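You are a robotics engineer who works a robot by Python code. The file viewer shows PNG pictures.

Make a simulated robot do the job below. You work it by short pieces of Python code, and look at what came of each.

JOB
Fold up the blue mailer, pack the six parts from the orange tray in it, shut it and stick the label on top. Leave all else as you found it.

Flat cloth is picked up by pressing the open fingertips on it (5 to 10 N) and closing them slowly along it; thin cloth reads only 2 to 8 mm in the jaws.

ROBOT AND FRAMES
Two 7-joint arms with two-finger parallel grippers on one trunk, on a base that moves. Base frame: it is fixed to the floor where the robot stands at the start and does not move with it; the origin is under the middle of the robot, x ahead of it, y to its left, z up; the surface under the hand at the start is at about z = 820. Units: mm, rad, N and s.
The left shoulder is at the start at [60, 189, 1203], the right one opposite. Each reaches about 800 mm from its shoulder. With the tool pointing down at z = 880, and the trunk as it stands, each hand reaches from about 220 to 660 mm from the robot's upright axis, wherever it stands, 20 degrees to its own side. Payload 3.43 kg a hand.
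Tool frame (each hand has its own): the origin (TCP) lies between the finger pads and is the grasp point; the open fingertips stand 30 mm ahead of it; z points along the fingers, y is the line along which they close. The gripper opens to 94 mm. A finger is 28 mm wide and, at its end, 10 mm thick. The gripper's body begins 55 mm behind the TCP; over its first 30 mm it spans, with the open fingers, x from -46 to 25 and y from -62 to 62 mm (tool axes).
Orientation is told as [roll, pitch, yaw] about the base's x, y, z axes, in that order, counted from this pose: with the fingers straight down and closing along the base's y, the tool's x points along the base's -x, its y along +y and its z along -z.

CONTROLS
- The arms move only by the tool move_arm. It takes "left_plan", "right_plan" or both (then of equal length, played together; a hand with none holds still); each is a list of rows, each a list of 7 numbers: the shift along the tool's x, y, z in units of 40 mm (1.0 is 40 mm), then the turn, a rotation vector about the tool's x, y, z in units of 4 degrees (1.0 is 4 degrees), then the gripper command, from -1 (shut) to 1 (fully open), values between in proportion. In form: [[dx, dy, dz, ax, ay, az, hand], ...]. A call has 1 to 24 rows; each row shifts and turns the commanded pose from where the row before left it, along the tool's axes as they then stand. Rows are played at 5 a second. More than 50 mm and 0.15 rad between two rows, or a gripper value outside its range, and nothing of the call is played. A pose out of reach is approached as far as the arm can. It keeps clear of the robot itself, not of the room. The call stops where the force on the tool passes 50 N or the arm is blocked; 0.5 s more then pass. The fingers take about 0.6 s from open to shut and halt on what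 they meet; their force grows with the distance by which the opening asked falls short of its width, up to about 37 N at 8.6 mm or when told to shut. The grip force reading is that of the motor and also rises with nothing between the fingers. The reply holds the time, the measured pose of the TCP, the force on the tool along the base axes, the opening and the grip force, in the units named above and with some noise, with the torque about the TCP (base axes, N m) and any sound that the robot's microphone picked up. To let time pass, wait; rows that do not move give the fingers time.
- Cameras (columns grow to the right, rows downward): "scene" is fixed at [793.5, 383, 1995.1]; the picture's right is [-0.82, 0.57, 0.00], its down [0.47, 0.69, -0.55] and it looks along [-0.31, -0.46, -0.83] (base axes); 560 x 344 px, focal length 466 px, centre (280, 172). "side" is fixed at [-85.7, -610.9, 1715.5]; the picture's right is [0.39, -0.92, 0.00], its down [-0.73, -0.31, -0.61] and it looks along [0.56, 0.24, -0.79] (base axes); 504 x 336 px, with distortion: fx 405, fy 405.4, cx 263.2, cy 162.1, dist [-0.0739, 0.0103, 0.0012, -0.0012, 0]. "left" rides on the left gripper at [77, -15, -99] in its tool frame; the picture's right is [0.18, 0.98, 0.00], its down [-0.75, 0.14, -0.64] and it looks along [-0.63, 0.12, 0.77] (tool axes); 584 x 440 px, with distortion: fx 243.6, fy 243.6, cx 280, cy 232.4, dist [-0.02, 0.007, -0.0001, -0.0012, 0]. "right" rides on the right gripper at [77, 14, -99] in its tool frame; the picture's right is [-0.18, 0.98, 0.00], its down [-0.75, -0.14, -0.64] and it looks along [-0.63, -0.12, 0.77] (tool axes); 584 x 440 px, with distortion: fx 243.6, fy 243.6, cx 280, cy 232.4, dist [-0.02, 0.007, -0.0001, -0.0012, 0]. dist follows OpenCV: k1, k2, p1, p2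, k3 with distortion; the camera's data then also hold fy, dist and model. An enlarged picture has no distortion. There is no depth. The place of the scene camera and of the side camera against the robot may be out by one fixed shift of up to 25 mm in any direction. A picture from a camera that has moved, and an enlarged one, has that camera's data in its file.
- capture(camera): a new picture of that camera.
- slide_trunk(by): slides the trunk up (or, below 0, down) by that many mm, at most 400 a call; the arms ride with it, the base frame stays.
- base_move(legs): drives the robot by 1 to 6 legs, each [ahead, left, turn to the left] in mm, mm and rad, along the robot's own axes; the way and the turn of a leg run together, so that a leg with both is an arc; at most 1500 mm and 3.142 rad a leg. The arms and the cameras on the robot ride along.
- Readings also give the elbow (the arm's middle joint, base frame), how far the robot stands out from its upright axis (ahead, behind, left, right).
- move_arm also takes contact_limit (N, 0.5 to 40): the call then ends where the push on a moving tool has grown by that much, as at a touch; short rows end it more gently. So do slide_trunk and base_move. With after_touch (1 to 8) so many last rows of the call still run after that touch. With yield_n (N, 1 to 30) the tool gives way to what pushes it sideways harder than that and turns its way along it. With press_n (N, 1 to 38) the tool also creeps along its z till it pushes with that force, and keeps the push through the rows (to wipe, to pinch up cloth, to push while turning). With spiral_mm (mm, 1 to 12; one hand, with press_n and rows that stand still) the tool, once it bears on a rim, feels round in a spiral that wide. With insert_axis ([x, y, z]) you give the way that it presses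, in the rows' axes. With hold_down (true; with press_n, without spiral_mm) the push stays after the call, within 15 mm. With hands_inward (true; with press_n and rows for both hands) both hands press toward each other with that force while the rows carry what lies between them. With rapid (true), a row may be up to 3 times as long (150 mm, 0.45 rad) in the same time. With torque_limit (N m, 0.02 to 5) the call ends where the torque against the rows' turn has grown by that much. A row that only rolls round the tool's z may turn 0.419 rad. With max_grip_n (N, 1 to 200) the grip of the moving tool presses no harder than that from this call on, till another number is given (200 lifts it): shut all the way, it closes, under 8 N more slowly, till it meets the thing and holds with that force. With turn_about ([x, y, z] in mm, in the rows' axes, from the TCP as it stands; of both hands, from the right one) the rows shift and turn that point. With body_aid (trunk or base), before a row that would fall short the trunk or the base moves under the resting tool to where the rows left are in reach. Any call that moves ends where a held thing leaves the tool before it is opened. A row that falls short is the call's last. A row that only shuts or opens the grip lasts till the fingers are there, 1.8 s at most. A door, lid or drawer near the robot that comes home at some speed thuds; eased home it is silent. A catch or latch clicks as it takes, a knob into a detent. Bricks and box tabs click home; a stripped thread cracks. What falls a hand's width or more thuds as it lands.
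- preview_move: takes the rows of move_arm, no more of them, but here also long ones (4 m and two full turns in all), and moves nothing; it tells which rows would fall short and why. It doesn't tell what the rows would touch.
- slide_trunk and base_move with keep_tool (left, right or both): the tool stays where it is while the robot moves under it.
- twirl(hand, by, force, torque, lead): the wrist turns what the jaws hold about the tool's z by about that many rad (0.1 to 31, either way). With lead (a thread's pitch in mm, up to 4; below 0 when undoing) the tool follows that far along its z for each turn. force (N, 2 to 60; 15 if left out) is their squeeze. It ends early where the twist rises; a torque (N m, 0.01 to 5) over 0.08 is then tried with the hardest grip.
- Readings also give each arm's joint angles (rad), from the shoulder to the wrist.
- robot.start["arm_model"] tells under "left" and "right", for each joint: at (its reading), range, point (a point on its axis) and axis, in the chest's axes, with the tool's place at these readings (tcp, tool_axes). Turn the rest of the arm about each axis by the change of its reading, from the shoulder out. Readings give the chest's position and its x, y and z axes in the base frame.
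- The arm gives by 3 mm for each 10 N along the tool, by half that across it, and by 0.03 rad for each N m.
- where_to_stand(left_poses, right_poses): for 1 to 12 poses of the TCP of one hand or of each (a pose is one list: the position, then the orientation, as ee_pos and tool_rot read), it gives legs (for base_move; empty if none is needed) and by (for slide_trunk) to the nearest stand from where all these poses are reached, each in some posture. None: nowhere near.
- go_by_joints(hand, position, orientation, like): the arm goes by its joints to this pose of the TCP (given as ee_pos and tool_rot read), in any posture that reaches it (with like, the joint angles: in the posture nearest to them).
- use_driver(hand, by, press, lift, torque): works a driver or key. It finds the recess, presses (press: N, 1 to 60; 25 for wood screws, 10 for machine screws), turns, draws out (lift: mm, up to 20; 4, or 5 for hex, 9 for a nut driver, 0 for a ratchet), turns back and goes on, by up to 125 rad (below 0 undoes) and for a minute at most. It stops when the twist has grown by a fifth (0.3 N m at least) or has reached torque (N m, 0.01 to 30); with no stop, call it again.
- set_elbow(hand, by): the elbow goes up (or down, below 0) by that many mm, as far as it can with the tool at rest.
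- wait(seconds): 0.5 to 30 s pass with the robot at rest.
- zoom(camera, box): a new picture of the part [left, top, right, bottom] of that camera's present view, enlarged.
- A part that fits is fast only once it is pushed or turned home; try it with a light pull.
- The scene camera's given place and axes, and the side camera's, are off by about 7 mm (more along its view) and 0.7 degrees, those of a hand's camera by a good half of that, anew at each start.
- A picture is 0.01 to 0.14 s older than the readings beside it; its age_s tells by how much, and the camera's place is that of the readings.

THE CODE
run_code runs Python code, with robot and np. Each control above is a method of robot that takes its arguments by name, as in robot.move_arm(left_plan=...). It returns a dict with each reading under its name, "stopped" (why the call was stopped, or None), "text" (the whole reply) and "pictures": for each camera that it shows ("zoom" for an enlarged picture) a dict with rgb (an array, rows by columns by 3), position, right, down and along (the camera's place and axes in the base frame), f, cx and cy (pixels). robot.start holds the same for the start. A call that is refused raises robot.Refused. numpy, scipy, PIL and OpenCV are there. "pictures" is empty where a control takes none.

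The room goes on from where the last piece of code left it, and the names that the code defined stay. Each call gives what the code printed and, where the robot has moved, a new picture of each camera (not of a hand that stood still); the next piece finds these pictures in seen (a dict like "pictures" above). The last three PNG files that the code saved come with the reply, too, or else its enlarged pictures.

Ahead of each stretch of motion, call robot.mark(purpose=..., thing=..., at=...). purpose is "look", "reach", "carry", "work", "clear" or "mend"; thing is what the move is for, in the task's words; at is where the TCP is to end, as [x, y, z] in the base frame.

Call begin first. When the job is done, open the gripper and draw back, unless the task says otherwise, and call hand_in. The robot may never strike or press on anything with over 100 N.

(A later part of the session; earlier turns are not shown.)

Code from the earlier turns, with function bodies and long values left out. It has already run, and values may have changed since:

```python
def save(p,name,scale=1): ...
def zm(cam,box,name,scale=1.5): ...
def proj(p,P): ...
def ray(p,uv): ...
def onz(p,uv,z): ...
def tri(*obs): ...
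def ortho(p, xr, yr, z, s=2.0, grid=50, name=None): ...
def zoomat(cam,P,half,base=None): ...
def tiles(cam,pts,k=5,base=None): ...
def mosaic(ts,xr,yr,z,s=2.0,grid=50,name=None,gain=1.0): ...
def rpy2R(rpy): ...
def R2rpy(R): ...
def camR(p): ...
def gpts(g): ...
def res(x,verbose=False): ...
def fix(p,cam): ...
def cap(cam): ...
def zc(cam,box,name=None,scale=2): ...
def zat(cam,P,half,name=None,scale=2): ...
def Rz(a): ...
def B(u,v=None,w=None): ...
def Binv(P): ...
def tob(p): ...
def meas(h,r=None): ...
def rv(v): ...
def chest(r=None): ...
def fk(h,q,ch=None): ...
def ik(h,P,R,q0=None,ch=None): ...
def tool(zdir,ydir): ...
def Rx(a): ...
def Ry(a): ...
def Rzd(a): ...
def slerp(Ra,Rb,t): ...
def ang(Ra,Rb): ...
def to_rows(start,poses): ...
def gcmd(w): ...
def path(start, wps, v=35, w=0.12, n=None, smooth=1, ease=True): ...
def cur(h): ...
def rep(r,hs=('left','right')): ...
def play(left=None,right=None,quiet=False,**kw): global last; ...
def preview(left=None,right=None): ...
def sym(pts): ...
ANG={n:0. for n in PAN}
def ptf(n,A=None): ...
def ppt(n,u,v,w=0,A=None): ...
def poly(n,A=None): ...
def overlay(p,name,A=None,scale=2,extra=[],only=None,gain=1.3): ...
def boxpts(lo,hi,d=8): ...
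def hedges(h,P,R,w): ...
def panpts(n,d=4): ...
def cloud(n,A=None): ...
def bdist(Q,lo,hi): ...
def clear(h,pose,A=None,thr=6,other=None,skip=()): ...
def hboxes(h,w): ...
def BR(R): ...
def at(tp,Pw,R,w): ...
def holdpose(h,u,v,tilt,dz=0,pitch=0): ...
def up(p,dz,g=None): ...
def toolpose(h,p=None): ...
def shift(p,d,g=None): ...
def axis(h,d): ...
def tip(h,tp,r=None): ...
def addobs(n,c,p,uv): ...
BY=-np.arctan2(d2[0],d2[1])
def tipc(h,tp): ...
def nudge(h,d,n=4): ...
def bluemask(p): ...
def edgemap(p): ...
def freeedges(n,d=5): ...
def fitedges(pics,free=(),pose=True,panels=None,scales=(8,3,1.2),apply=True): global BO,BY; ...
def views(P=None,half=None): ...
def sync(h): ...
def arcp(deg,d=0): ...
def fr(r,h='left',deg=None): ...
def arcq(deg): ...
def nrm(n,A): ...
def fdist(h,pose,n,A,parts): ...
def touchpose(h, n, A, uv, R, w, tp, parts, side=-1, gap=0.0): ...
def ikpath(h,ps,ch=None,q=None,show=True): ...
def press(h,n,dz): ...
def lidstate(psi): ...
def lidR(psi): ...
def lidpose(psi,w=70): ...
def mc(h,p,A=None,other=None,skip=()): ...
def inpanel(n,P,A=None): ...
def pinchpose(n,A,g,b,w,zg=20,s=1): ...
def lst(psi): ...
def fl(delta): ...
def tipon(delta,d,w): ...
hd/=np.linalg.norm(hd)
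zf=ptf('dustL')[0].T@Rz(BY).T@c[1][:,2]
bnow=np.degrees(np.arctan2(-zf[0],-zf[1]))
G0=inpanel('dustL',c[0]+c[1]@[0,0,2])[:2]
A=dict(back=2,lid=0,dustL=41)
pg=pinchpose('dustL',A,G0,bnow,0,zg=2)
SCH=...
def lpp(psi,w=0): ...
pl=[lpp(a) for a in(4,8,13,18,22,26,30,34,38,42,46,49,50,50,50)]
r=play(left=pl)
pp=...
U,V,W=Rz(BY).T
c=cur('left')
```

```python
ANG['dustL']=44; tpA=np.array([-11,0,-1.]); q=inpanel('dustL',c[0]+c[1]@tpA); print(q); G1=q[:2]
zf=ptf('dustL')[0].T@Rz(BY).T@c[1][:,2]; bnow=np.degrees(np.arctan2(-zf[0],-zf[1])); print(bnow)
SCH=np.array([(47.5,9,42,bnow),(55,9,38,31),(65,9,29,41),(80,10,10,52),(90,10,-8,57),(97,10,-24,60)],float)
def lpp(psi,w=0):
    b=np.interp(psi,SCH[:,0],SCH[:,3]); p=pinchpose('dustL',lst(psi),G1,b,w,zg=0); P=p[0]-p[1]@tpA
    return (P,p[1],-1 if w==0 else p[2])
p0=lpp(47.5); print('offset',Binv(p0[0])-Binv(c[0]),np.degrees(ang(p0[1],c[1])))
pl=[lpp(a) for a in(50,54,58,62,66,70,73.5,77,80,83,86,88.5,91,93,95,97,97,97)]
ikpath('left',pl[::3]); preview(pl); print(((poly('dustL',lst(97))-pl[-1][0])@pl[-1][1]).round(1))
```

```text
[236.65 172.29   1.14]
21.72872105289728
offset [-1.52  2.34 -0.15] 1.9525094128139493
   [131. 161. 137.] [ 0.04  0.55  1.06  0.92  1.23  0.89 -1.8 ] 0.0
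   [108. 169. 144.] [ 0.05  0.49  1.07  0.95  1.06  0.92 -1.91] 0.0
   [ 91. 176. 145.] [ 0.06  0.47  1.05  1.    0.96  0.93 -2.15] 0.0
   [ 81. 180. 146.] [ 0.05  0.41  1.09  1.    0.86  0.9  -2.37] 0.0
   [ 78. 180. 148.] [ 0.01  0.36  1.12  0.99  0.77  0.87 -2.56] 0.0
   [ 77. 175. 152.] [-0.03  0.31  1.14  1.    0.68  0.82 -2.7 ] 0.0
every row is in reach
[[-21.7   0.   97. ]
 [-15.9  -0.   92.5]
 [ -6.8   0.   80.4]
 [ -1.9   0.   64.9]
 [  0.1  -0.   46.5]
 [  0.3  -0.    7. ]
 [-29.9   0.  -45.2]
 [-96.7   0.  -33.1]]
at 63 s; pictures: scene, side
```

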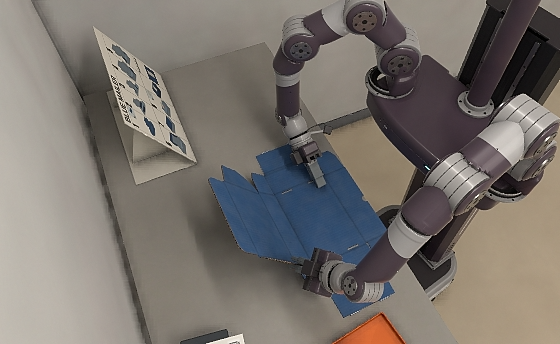

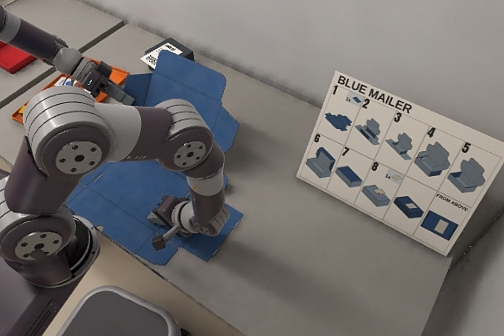

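```python
for psi in(100,115,130):
    for dl in(5,20,35):
        for b in(55,70,85):
            A=dict(back=psi,lid=10,dustL=dl); p=pinchpose('dustL',A,G1,b,0,zg=0); P=p[0]-p[1]@tpA
            q,e=ik('left',P,p[1]); print(psi,dl,b,q,round(e,1),'wrist',(P-205*p[1][:,2]).round(0),{k:v for k,v in clear('left',(P,p[1],-1),A,3).items() if not(k[0] in 'fF' and 'dustL' in k)})
```

```text
100 5 55 [ 0.09 -0.02  1.58  1.05  1.21  0.75 -2.88] 0.0 wrist [ 380.  220. 1116.] {}
100 5 70 [-0.05 -0.17  1.58  1.17  1.07  0.45 -2.63] 0.0 wrist [ 367.  176. 1143.] {}
100 5 85 [-0.21  0.    1.21  1.5   0.77  0.1  -2.21] 0.0 wrist [ 358.  125. 1158.] {'body/dustL': -0.1, 'bump/dustL': -2.2}
100 20 55 [ 0.1  -0.11  1.63  1.21  1.53  0.69 -2.97] 5.7 wrist [ 335.  217. 1100.] {}
100 20 70 [-0.06 -0.25  1.63  1.3   1.5   0.38 -2.8 ] 0.0 wrist [ 333.  174. 1131.] {}
100 20 85 [-0.23 -0.12  1.36  1.48  0.95  0.07 -2.11] 0.0 wrist [ 337.  124. 1150.] {'body/dustL': -0.1, 'bump/dustL': -2.2}
100 35 55 [ 0.06 -0.16  1.63  1.35  1.81  0.66 -2.97] 21.1 wrist [ 292.  202. 1085.] {}
100 35 70 [-0.11 -0.28  1.63  1.42  1.96  0.35 -2.97] 5.2 wrist [ 301.  162. 1120.] {}
100 35 85 [-0.28 -0.23  1.49  1.46  1.1   0.03 -1.96] 0.0 wrist [ 316.  117. 1143.] {'body/dustL': -0.1, 'bump/dustL': -2.2}
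115 5 55 [ 0.1  -0.11  1.63  1.12  1.24  0.72 -2.97] 52.4 wrist [ 309.  232. 1077.] {}
115 5 70 [-0.05 -0.28  1.63  1.32  1.37  0.38 -2.97] 43.4 wrist [ 289.  189. 1102.] {}
115 5 85 [-0.23 -0.13  1.41  1.69 -0.12 -0.45 -1.33] 0.0 wrist [ 276.  139. 1116.] {'body/dustL': -0.1, 'bump/dustL': -2.2}
115 20 55 [ 0.14 -0.11  1.63  1.22  1.45  0.73 -2.97] 67.7 wrist [ 269.  228. 1050.] {}
115 20 70 [-0.02 -0.28  1.63  1.39  1.6   0.41 -2.97] 55.6 wrist [ 259.  186. 1082.] {}
115 20 85 [-0.26 -0.17  1.5   1.68 -0.06 -0.51 -1.1 ] 0.0 wrist [ 257.  138. 1103.] {'body/dustL': -0.1, 'bump/dustL': -2.2}
115 35 55 [ 0.15 -0.1   1.63  1.32  1.68  0.76 -2.97] 82.0 wrist [ 231.  212. 1026.] {}
115 35 70 [-0.02 -0.28  1.63  1.47  1.86  0.45 -2.97] 66.3 wrist [ 231.  174. 1063.] {}
115 35 85 [-0.21 -0.28  1.63  1.43  2.04  0.15 -2.97] 52.4 wrist [ 239.  130. 1092.] {'body/dustL': -0.1, 'bump/dustL': -2.2}
130 5 55 [ 0.08 -0.13  1.63  1.16  1.2   0.67 -2.97] 114.8 wrist [ 250.  242. 1021.] {}
130 5 70 [-0.07 -0.28  1.63  1.35  1.35  0.34 -2.97] 106.3 wrist [ 224.  200. 1042.] {}
130 5 85 [-0.26 -0.04  1.63  1.67 -0.02 -1.01 -1.42] 0.0 wrist [ 207.  151. 1054.] {'body/dustL': -0.1, 'bump/dustL': -2.2}
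130 20 55 [ 0.18 -0.02  1.63  1.14  1.36  0.78 -2.97] 130.0 wrist [218. 237. 985.] {}
130 20 70 [-0.   -0.27  1.63  1.4   1.55  0.43 -2.97] 119.0 wrist [ 200.  196. 1015.] {}
130 20 85 [-0.3   0.08  1.63  1.65  0.02 -1.12 -1.15] 0.0 wrist [ 193.  149. 1037.] {'body/dustL': -0.1, 'bump/dustL': -2.2}
130 35 55 [ 0.25  0.13  1.63  1.12  1.54  0.91 -2.97] 141.9 wrist [187. 220. 952.] {}
130 35 70 [ 0.06 -0.19  1.63  1.41  1.76  0.55 -2.97] 128.5 wrist [177. 183. 990.] {}
130 35 85 [-0.13 -0.28  1.63  1.48  1.97  0.26 -2.97] 113.1 wrist [ 178.  140. 1022.] {'body/dustL': -0.1, 'bump/dustL': -2.2}
at 63 s; pictures: none, as the robot has not moved
```

```python
SCH=np.array([(47.5,9,42,bnow),(55,9,39,30),(65,9,33,40),(80,10,25,51),(95,10,18,58)],float)
pl=[lpp(a) for a in(50,54,58,62,66,70,74,78,82,86,90,93,95,95,95,95)]
preview(pl)
robot.mark(purpose='work',thing='blue mailer: fold the back wall up',at=[float(a) for a in pl[-1][0]])
r=play(left=pl); print(r['text'][:80])
ANG.update(lst(95))
pp=[zat('scene',B(60,0,100),110),zat('side',B(60,0,100),110),zat('scene',B(-20,100,0),80),zat('side',B(0,-200,0),70),cap('left'),cap('right')]
fitedges(pp,free=('back','lid','dustL'),scales=(10,4,1.2)); U,V,W=Rz(BY).T
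overlay(pp[0],'z1.png'); overlay(pp[4],'z3.png'); sync('left'); c=cur('left'); print(((poly('dustL')-c[0])@c[1]).round(1))
```

```text
every row is in reach
t 66.5 stopped: None {'left_mean force': [1.69, -1.24, -1.25], 'right_mean force': [4.55, -0.68, 34.14], 'right_still pressing with': 35, "left joints allow a turn about the tool's z of": [0.349, -6.283]}
  left P [422.7  89.  963. ] cmd-P [ 1.5   2.   -1.44] dR 0.2 F [0.8, -1.3, -2.4] T [0.01, 0.01, 0.05] w 6.9 10.2 q [ 0.05 -0.11  1.6   1.16  1.32  0.63 -2.71]
time_s: 66.5
left_ee_pos: [422.7, 89.0, 963.0]
left_tool_rot: [0.304, -0.617, -1
fit [359.49 -77.54 822.1 ] -9.3 {'back': np.float64(92.8), 'lid': np.float64(6.0), 'dustL': np.float64(29.5)} inliers 806 of 1977
[[-15.3   4.6  98.3]
 [-10.    3.2  93.4]
 [ -2.1   0.9  80.6]
 [  1.4  -0.4  64.9]
 [  1.9  -1.2  46.4]
 [ -1.   -1.9   7.1]
 [-34.5   4.1 -42.9]
 [-98.4  19.5 -25.9]]
at 67 s; pictures: scene, left, side, z1.png, z3.png
```

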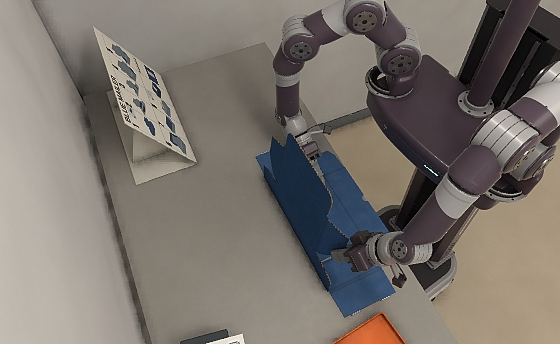

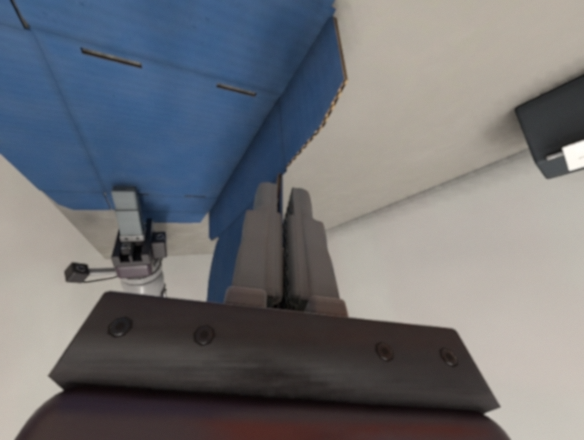

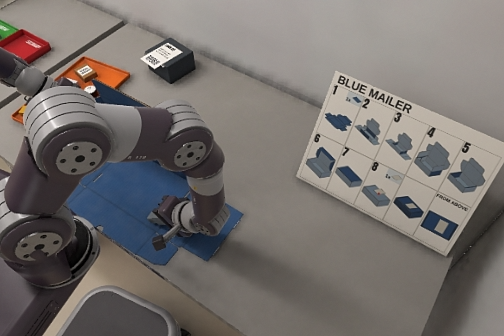

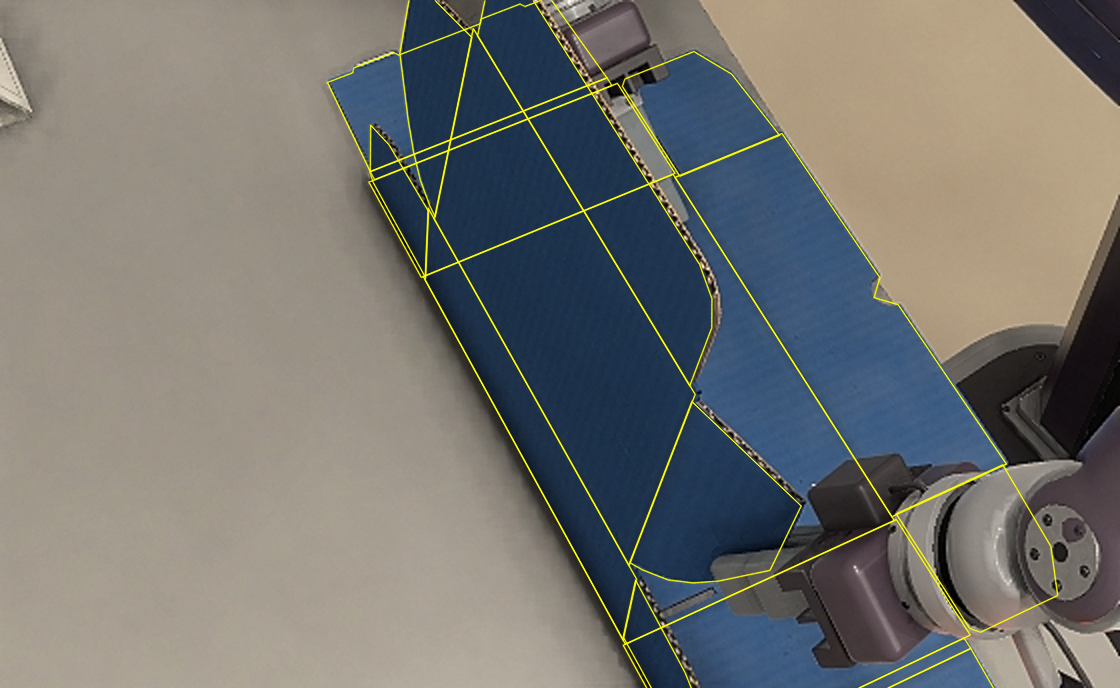

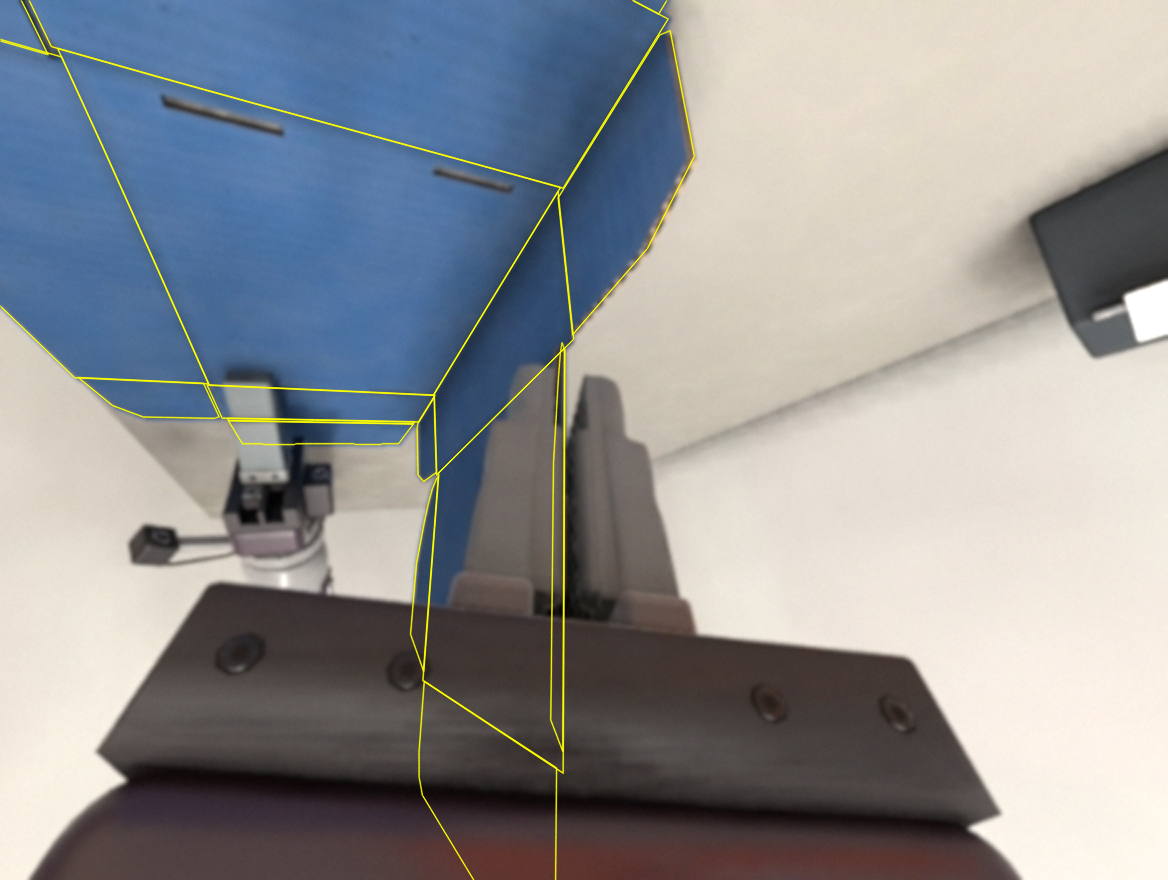

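```python
def lp2(psi,w,dl=26,b=54):
    p=pinchpose('dustL',dict(back=psi,lid=0,dustL=dl),G1,b,w,zg=0); return (p[0]-p[1]@tpA,p[1],p[2])
e=lp2(72,94); pl=path((c[0],c[1],gcmd(7)),[e],n=7,smooth=0); pl+=[pl[-1]]*2; preview(pl)
robot.mark(purpose='clear',thing='side flap of the lid',at=[float(a) for a in e[0]])
r=play(left=pl,max_grip_n=200)
ANG.update(back=62,lid=0,dustL=27)
pp=[zat('scene',B(90,0,100),110),zat('side',B(90,0,100),110),zat('scene',B(-20,100,0),80),zat('side',B(0,-200,0),70),cap('left'),cap('right')]
fitedges(pp,free=('back','lid','dustL'),scales=(20,10,4,1.2)); U,V,W=Rz(BY).T
overlay(pp[0],'z1.png'); overlay(pp[4],'z3.png')
```

```text
every row is in reach
t 68.7 stopped: None {'left_mean force': [-0.21, -0.02, -0.07], 'right_mean force': [3.42, -1.07, 34.3], 'right_still pressing with': 35, "left joints allow a turn about the tool's z of": [1.222, -4.712]}
  left P [485.4  75.5 970.9] cmd-P [0.36 2.47 0.05] dR 0.4 F [0.5, -0.3, 0.3] T [0.03, 0.01, 0.0] w 93.9 0.1 q [-0.01  0.54  0.9   0.99  0.71  0.94 -1.68]
fit [359.45 -77.74 822.1 ] -9.34 {'back': np.float64(29.8), 'lid': np.float64(49.6), 'dustL': np.float64(2.3)} inliers 718 of 1964
at 69 s; pictures: scene, left, side, z1.png, z3.png
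```

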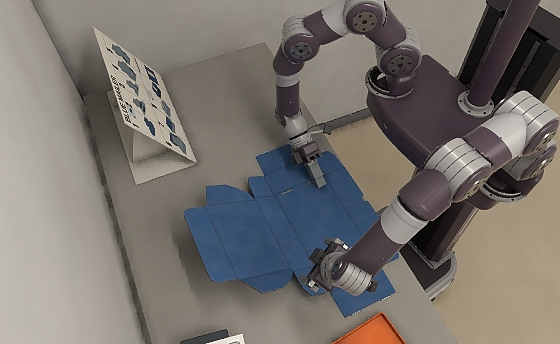

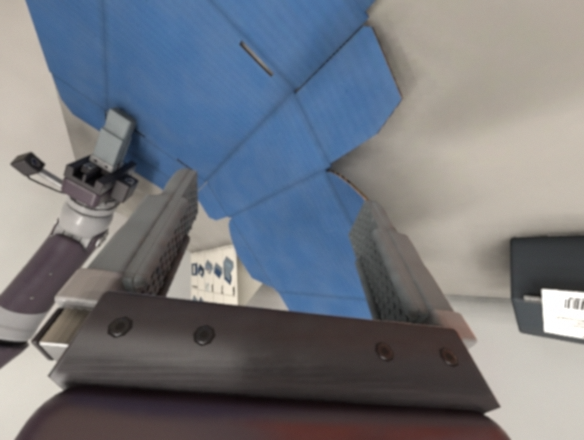

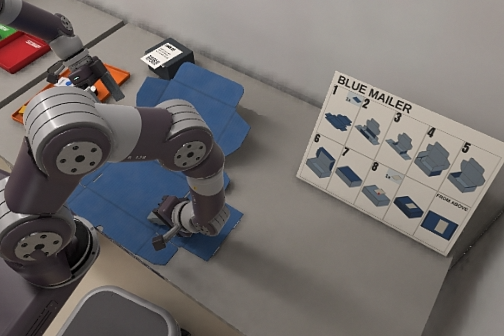

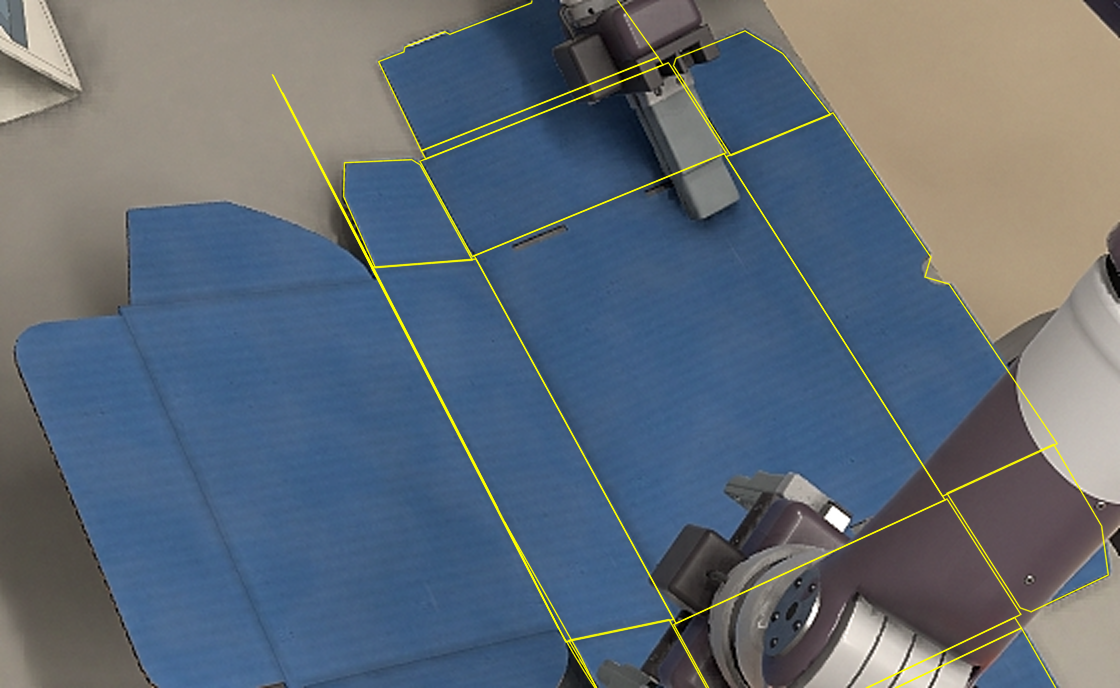

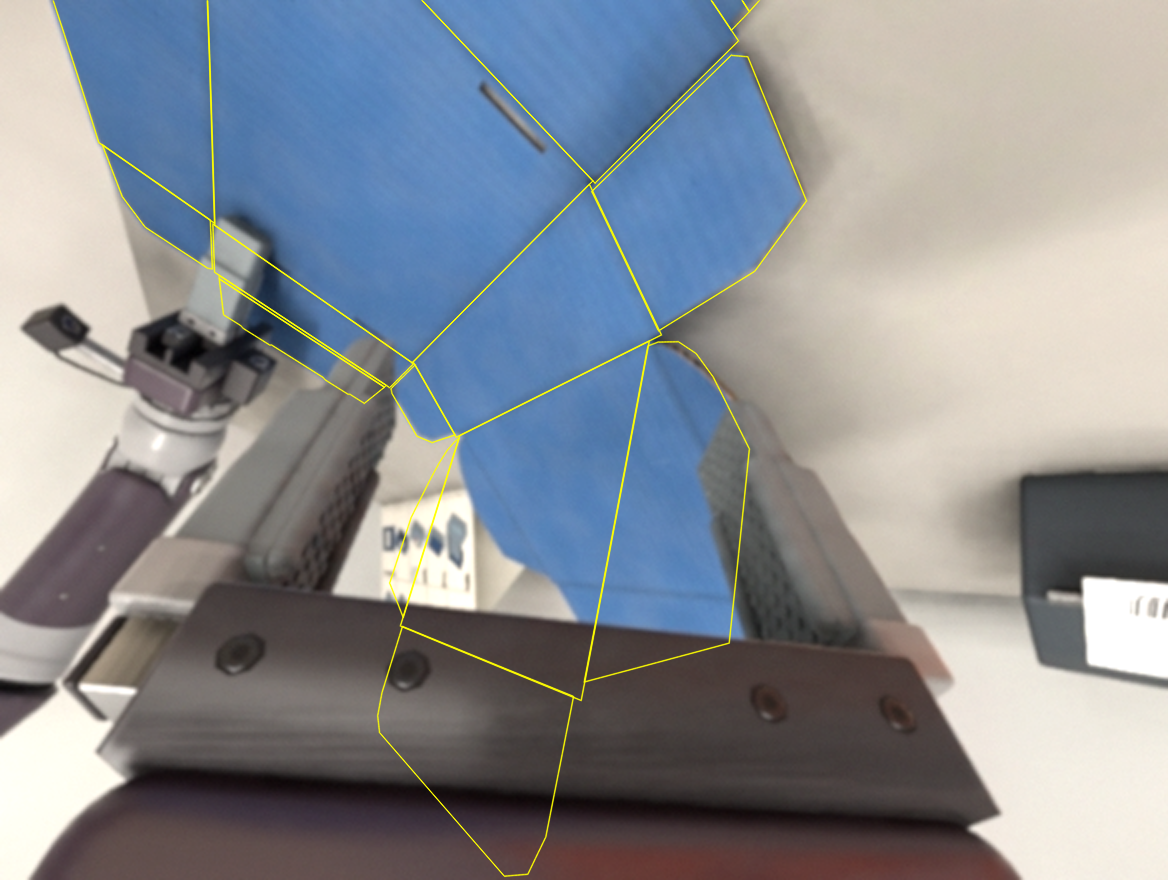

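```python
ANG.update(back=30,lid=-3,dustL=27)
def allv(P=None): 
    P=B(120,0,60) if P is None else P
    return [zat('scene',P,115),zat('side',P,115),zat('scene',B(-20,100,0),80),zat('side',B(0,-200,0),70),cap('left'),cap('right')]
pp=allv(B(180,0,60)); fitedges(pp,free=('back','lid','dustL','tuck'),scales=(10,4,1.2))
r=robot.wait(seconds=2); last=r
pp=allv(B(180,0,60)); fitedges(pp,free=('back','lid','dustL','tuck'),scales=(4,1.2)); U,V,W=Rz(BY).T
overlay(pp[0],'z1.png'); overlay(pp[1],'z2.png'); overlay(pp[4],'z3.png')
```

```text
fit [359.03 -77.61 822.1 ] -9.24 {'back': np.float64(29.4), 'lid': np.float64(-2.8), 'dustL': np.float64(27.2), 'tuck': np.float64(5.7)} inliers 802 of 1830
fit [358.96 -77.59 822.1 ] -9.24 {'back': np.float64(29.2), 'lid': np.float64(-2.4), 'dustL': np.float64(27.3), 'tuck': np.float64(4.9)} inliers 809 of 1829
at 71 s; pictures: scene, side, z1.png, z2.png, z3.png
```

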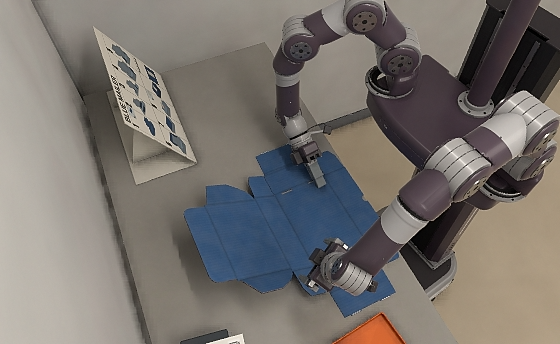

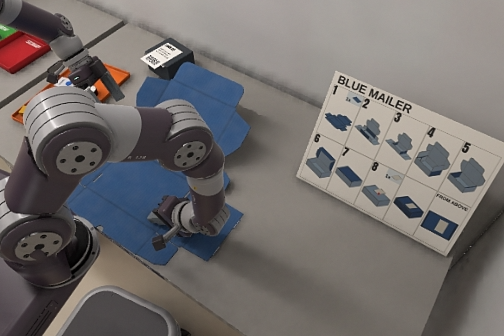

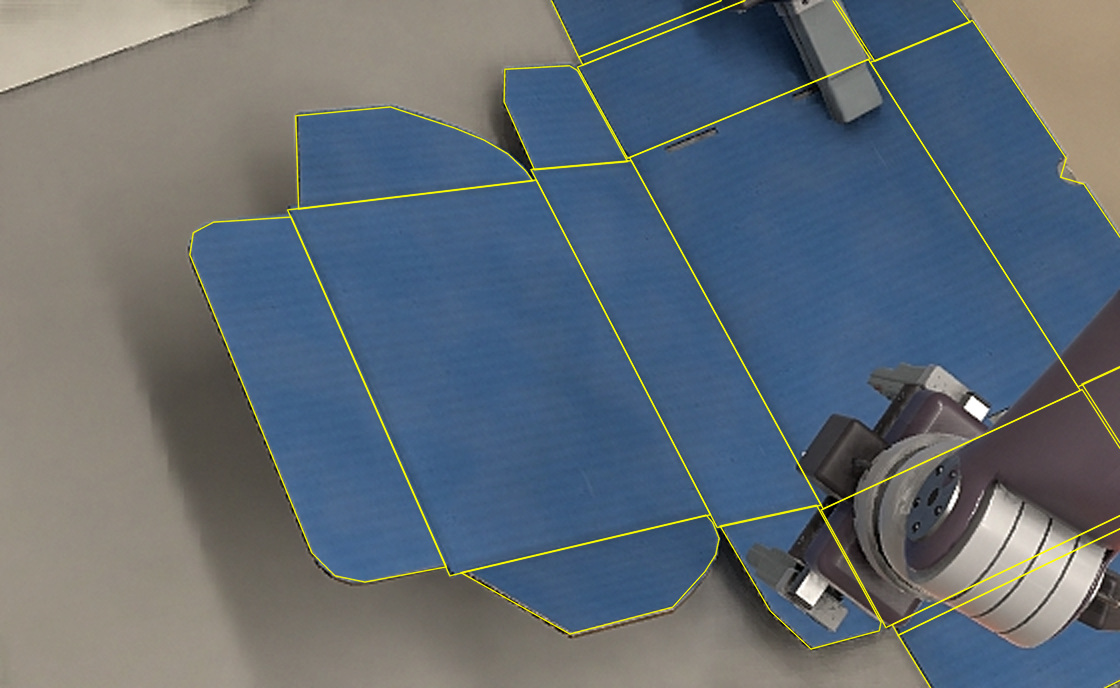

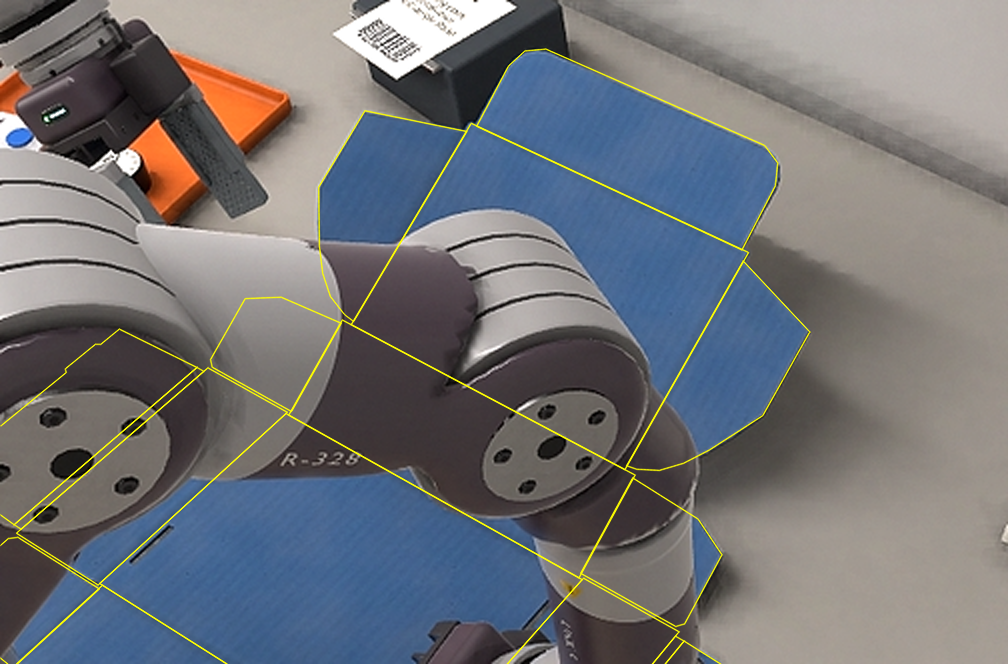

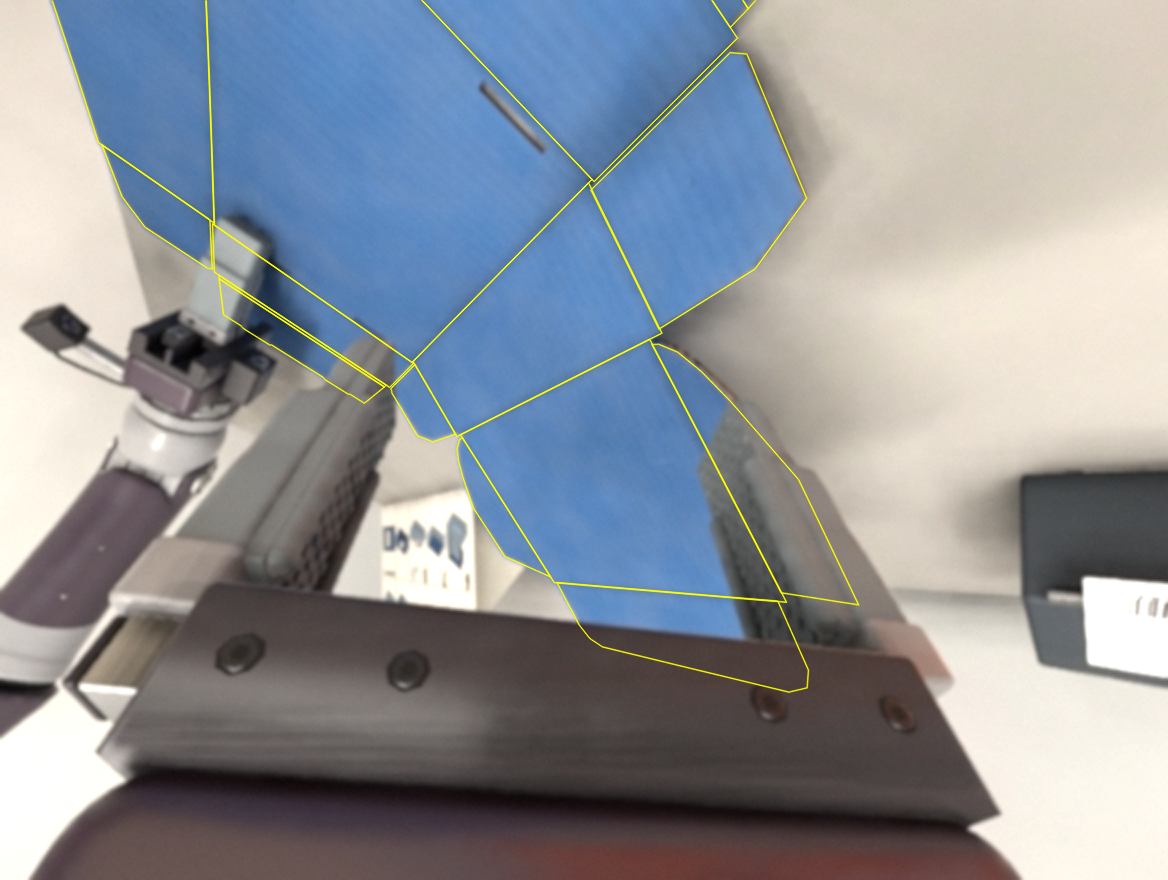

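```python
ANG.update(tuck=0)
def hboxes(h,w):
    s=-1 if h=='left' else 1; a=w/2
    return {'f+':((-14,a,5),(14,a+10,30)),'f-':((-14,-a-10,5),(14,-a,30)),'F+':((-14,a,-53),(14,a+15,5)),'F-':((-14,-a-15,-53),(14,-a,5)),
     'body':((-25,-48,-78),(25,48,-53)),'bump':((-47,-24,-118),(-25,24,-56)),'body2':((-28,-50,-108),(28,50,-78)),'wrist':((-33,-33,-165),(33,33,-108)),'j6':((-38,-38,-245),(38,38,-165)),
     'cam':((68,s*15-18,-124),(102,s*15+20,-88)),'brk':((35,s*10-10,-140),(90,s*10+10,-108))}
def st2(psi): return dict(back=psi,lid=float(np.interp(psi,[29,45],[-2,5])),dustL=float(np.interp(psi,[29,40,60,85,140],[40,43,42,29,28])))
def stickR(psi):
    ks=[29,60,90,120,140]
    z=[np.interp(psi,ks,a) for a in zip((0.27,-0.76,-0.59),(0.18,-0.76,-0.62),(0.05,-0.74,-0.67),(-0.02,-0.72,-0.69),(-0.05,-0.72,-0.69))]
    return tool(Rz(BY)@np.array(z),Rz(BY)@np.array([np.interp(psi,ks,[0,.1,.2,.3,.3]),0.6,-0.8]))
FP=('f+','f-','F+','F-')
def stick(psi,gap=0,A=None):
    A=A or st2(psi); p=touchpose('left','dustL',A,(np.interp(psi,[29,90],[222,212]),np.interp(psi,[29,60,90],[127,126,120])),stickR(psi),0,(0,-5,30),FP,gap=gap)
    return (p[0],p[1],-0.97)
PS=[29,35,45,55,65,75,85,95,105,115,125,135]; SP=[stick(a) for a in PS]
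ikpath('left',SP)
for a,p in zip(PS,SP): print(a,clear('left',p,st2(a),10),'tip in lid',inpanel('lid',p[0]+p[1]@[0,-10,30],st2(a)).round(0))
hr=(*meas('right'),-1)
for a in(120,125,130,135): print(a,clear('right',hr,st2(a),10,skip=('floor','front','outR')))
```

```text
[199. 160.  76.] [ 0.03  1.47 -0.21  1.35  1.33  0.93 -1.11] 7.5
   [189. 160.  92.] [ 0.04  1.41 -0.21  1.43  1.32  0.93 -1.14] 7.7
   [169. 158. 114.] [ 0.04  1.32 -0.21  1.55  1.3   0.93 -1.19] 7.4
   [151. 158. 128.] [ 0.04  1.25 -0.21  1.65  1.28  0.93 -1.24] 7.2
   [132. 157. 137.] [ 0.05  1.2  -0.21  1.72  1.24  0.93 -1.27] 6.7
   [114. 155. 143.] [ 0.05  1.16 -0.21  1.78  1.2   0.93 -1.3 ] 5.7
   [ 96. 153. 147.] [ 0.04  1.13 -0.21  1.83  1.16  0.93 -1.32] 4.3
   [ 74. 151. 147.] [ 0.05  1.11 -0.21  1.89  1.13  0.93 -1.38] 1.3
   [ 52. 151. 144.] [ 0.06  1.09 -0.2   1.96  1.13  0.91 -1.46] 0.0
   [ 30. 150. 136.] [ 0.06  1.07 -0.17  2.01  1.15  0.89 -1.55] 0.0
   [ 10. 149. 124.] [ 0.07  1.07 -0.15  2.06  1.17  0.86 -1.64] 0.0
   [ -8. 148. 108.] [ 0.07  1.1  -0.12  2.08  1.2   0.83 -1.72] 0.0
29 {'f-/dustL': 5.2, 'F-/dustL': 0.3} tip in lid [224. 131.  -1.]
35 {'f-/dustL': 4.1, 'F-/dustL': 0.1} tip in lid [223. 130.  -0.]
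45 {'f-/dustL': 1.1, 'F-/dustL': 0.2} tip in lid [222. 129.   1.]
55 {'f+/dustL': 8.5, 'f-/dustL': 0.5, 'F-/dustL': 1.0} tip in lid [221. 129.   0.]
65 {'f+/dustL': 7.5, 'f-/dustL': 0.1, 'F-/dustL': 1.4, 'body/dustL': 5.5} tip in lid [219. 128.  -2.]
75 {'f+/dustL': 6.4, 'f-/dustL': 0.8, 'F-/dustL': 2.7, 'body/dustL': 1.7} tip in lid [218. 126.  -6.]
85 {'f-/lid': 9.4, 'f+/dustL': 5.7, 'f-/dustL': 0.8, 'F-/dustL': 5.6, 'body/dustL': 3.2} tip in lid [216. 124.  -9.]
95 {'f-/lid': 8.4, 'f+/dustL': 4.5, 'f-/dustL': 0.3, 'F-/dustL': 8.3} tip in lid [216. 122.  -9.]
105 {'f-/lid': 8.6, 'f+/dustL': 4.2, 'f-/dustL': 0.8} tip in lid [216. 122.  -9.]
115 {'f-/lid': 7.9, 'f+/dustL': 3.0, 'f-/dustL': 0.7} tip in lid [216. 121.  -8.]
125 {'f-/lid': 7.8, 'f+/dustL': 2.1, 'f-/dustL': 0.8} tip in lid [216. 121.  -8.]
135 {'f-/lid': 6.8, 'f+/dustL': 1.1, 'f-/dustL': 0.8} tip in lid [215. 120.  -7.]
120 {'f+/table': 5.7, 'f-/table': -2.3, 'F-/table': 8.9}
125 {'bump/dustR': 2.3, 'body2/dustR': 1.1, 'wrist/dustR': 2.8, 'f+/table': 5.7, 'f-/table': -2.3, 'F-/table': 8.9}
130 {'body/dustR': 4.8, 'bump/dustR': -4.1, 'body2/dustR': -7.0, 'wrist/dustR': -1.2, 'f+/table': 5.7, 'f-/table': -2.3, 'F-/table': 8.9}
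135 {'body/dustR': -4.1, 'bump/dustR': -10.5, 'body2/dustR': -14.2, 'wrist/dustR': 0.7, 'f+/table': 5.7, 'f-/table': -2.3, 'F-/table': 8.9}
at 71 s; pictures: none, as the robot has not moved
```

```python
def stickR(psi):
    ks=[29,60,90,120,140]
    z=[np.interp(psi,ks,a) for a in zip((0.38,-0.71,-0.60),(0.29,-0.71,-0.64),(0.13,-0.71,-0.69),(0.0,-0.70,-0.71),(-0.03,-0.70,-0.71))]
    return tool(Rz(BY)@np.array(z),Rz(BY)@np.array([np.interp(psi,ks,[-0.1,.1,.2,.3,.3]),0.6,-0.8]))
def st2(psi): return dict(back=psi,lid=float(np.interp(psi,[29,45],[-2,5])),dustL=float(np.interp(psi,[29,40,60,85,100,140],[42,45,45,33,29,28])))
def stick(psi,gap=0,A=None):
    A=A or st2(psi); p=touchpose('left','dustL',A,(np.interp(psi,[29,90],[226,212]),np.interp(psi,[29,60,80,100],[128,130,128,120])),stickR(psi),0,(0,-5,30),FP,gap=gap)
    return (p[0],p[1],-0.97)
SP=[stick(a) for a in PS]; ikpath('left',SP)
for a,p in zip(PS,SP): print(a,clear('left',p,st2(a),6),'tip in lid',inpanel('lid',p[0]+p[1]@[0,-10,30],st2(a)).round(0))
hd=SP[0][1][:,2].copy(); hd[2]=0; hd/=np.linalg.norm(hd)
low=shift(SP[0],-15*nrm('lid',ANG)); pre=shift(low,-30*hd-32*SP[0][1][:,2])
sync('left'); c=cur('left')
mid=(pre[0]+[-10,10,45],slerp(c[1],pre[1],0.8),-0.97)
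pl=path(c,[mid,pre,shift(low,-8*hd),low],v=24); print(len(pl),[mc('left',p) for p in pl]); preview(pl+SP[:8])
```

```text
[199. 161.  77.] [ 0.03  1.04  0.72  0.78  1.38  0.9  -0.99] 0.0
   [189. 161.  94.] [ 0.04  0.95  0.75  0.84  1.36  0.9  -1.02] 0.0
   [167. 161. 117.] [ 0.04  0.8   0.82  0.94  1.33  0.9  -1.09] 0.0
   [146. 160. 132.] [ 0.05  0.7   0.87  1.02  1.3   0.9  -1.15] 0.0
   [126. 160. 141.] [ 0.06  0.62  0.9   1.08  1.25  0.91 -1.19] 0.0
   [108. 159. 146.] [ 0.06  0.57  0.91  1.13  1.19  0.93 -1.2 ] 0.0
   [ 89. 156. 148.] [ 0.06  0.54  0.89  1.2   1.14  0.93 -1.23] 0.0
   [ 70. 152. 147.] [ 0.05  0.51  0.9   1.25  1.11  0.93 -1.26] 0.0
   [ 50. 150. 144.] [ 0.05  0.49  0.91  1.29  1.08  0.93 -1.31] 0.0
   [ 29. 149. 137.] [ 0.05  0.47  0.94  1.33  1.05  0.92 -1.36] 0.0
   [  9. 149. 125.] [ 0.06  0.46  0.98  1.35  1.05  0.91 -1.42] 0.0
   [ -9. 148. 109.] [ 0.06  0.47  1.02  1.36  1.06  0.89 -1.48] 0.0
29 {'f-/dustL': 5.8, 'F-/dustL': 0.1} tip in lid [228. 134.  -2.]
35 {'f-/dustL': 4.9, 'F-/dustL': 0.3} tip in lid [227. 133.  -1.]
45 {'f-/dustL': 3.3, 'F-/dustL': 0.3} tip in lid [225. 133.   1.]
55 {'f-/dustL': 1.5, 'F-/dustL': 0.4} tip in lid [223. 132.   2.]
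65 {'f-/dustL': 0.7, 'F-/dustL': 0.7} tip in lid [221. 132.   1.]
75 {'f-/dustL': 0.8, 'F-/dustL': 1.7, 'body/dustL': 5.0} tip in lid [219. 131.  -2.]
85 {'f+/dustL': 5.6, 'f-/dustL': 0.6, 'F-/dustL': 3.6, 'body/dustL': 2.2} tip in lid [217. 128.  -5.]
95 {'f+/dustL': 4.0, 'f-/dustL': 0.8, 'F-/dustL': 5.9} tip in lid [216. 124.  -7.]
105 {'f+/dustL': 4.2, 'f-/dustL': 0.8} tip in lid [216. 122.  -9.]
115 {'f+/dustL': 3.1, 'f-/dustL': 0.7} tip in lid [216. 121.  -8.]
125 {'f+/dustL': 2.3, 'f-/dustL': 0.8} tip in lid [216. 121.  -8.]
135 {'f+/dustL': 1.5, 'f-/dustL': 0.8} tip in lid [215. 120.  -7.]
15 ['-', 'f+/dustL 39', 'f+/dustL 38', 'f+/dustL 38', 'f+/dustL 37', 'f+/dustL 36', 'f+/dustL 35', 'f+/dustL 34', 'f+/dustL 32', 'f-/dustL 25', 'f-/dustL 15', 'f-/dustL 12', 'F-/dustL 8', 'F-/dustL 1', 'F-/dustL -3']
every row is in reach
at 71 s; pictures: scene, side
```

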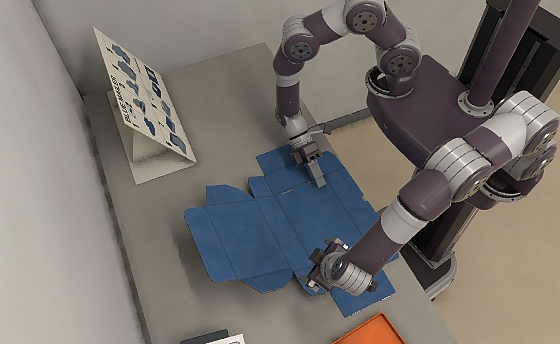

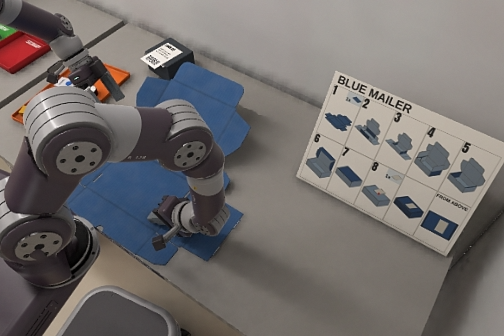

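```python
robot.mark(purpose='reach',thing='lid: fingers behind its edge',at=[float(a) for a in low[0]])
r=play(left=pl)
pl2=path(low,SP[:7]+[stick(90)],v=17,smooth=0); pl2+=[pl2[-1]]*2
robot.mark(purpose='work',thing='blue mailer: fold the back wall past upright',at=[float(a) for a in SP[-2][0]])
r=play(left=pl2)
ANG.update(st2(90))
pp=allv(B(60,0,100)); fitedges(pp,free=('back','lid','dustL'),scales=(10,4,1.2)); U,V,W=Rz(BY).T
overlay(pp[0],'z1.png'); overlay(pp[4],'z3.png'); sync('left'); c=cur('left'); print('tip in lid',inpanel('lid',c[0]+c[1]@[0,-10,30]),clear('left',c,None,6))
```

```text
t 74.2 stopped: None {'right_still pressing with': 35, "left joints allow a turn about the tool's z of": [1.745, -4.189]}
  left P [586.2  50.2 883.3] cmd-P [ 1.75 -2.15  2.78] dR 0.4 F [-0.9, 0.3, -0.9] T [0.03, 0.0, -0.03] w 0.0 28.7 q [ 0.03  1.23  0.35  1.05  1.46  0.88 -1.11]
t 76.8 stopped: None {'left_mean force': [1.9, 3.54, -1.13], 'right_mean force': [0.78, -1.52, 33.92], 'right_still pressing with': 35, "left joints allow a turn about the tool's z of": [1.745, -4.363]}
  left P [462.7  65.3 966.3] cmd-P [ 0.33 -3.05  3.16] dR 0.3 F [1.4, 4.0, 0.2] T [0.1, -0.1, 0.02] w 0.0 28.4 q [ 0.06  0.71  0.53  1.52  1.2   0.89 -1.38]
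fit [359.18 -77.9  822.1 ] -9.42 {'back': np.float64(87.2), 'lid': np.float64(2.1), 'dustL': np.float64(49.3)} inliers 813 of 1879
tip in lid [213.61 130.49   4.89] {'f-/dustL': 1.5}
at 77 s; pictures: scene, left, side, z1.png, z3.png
```

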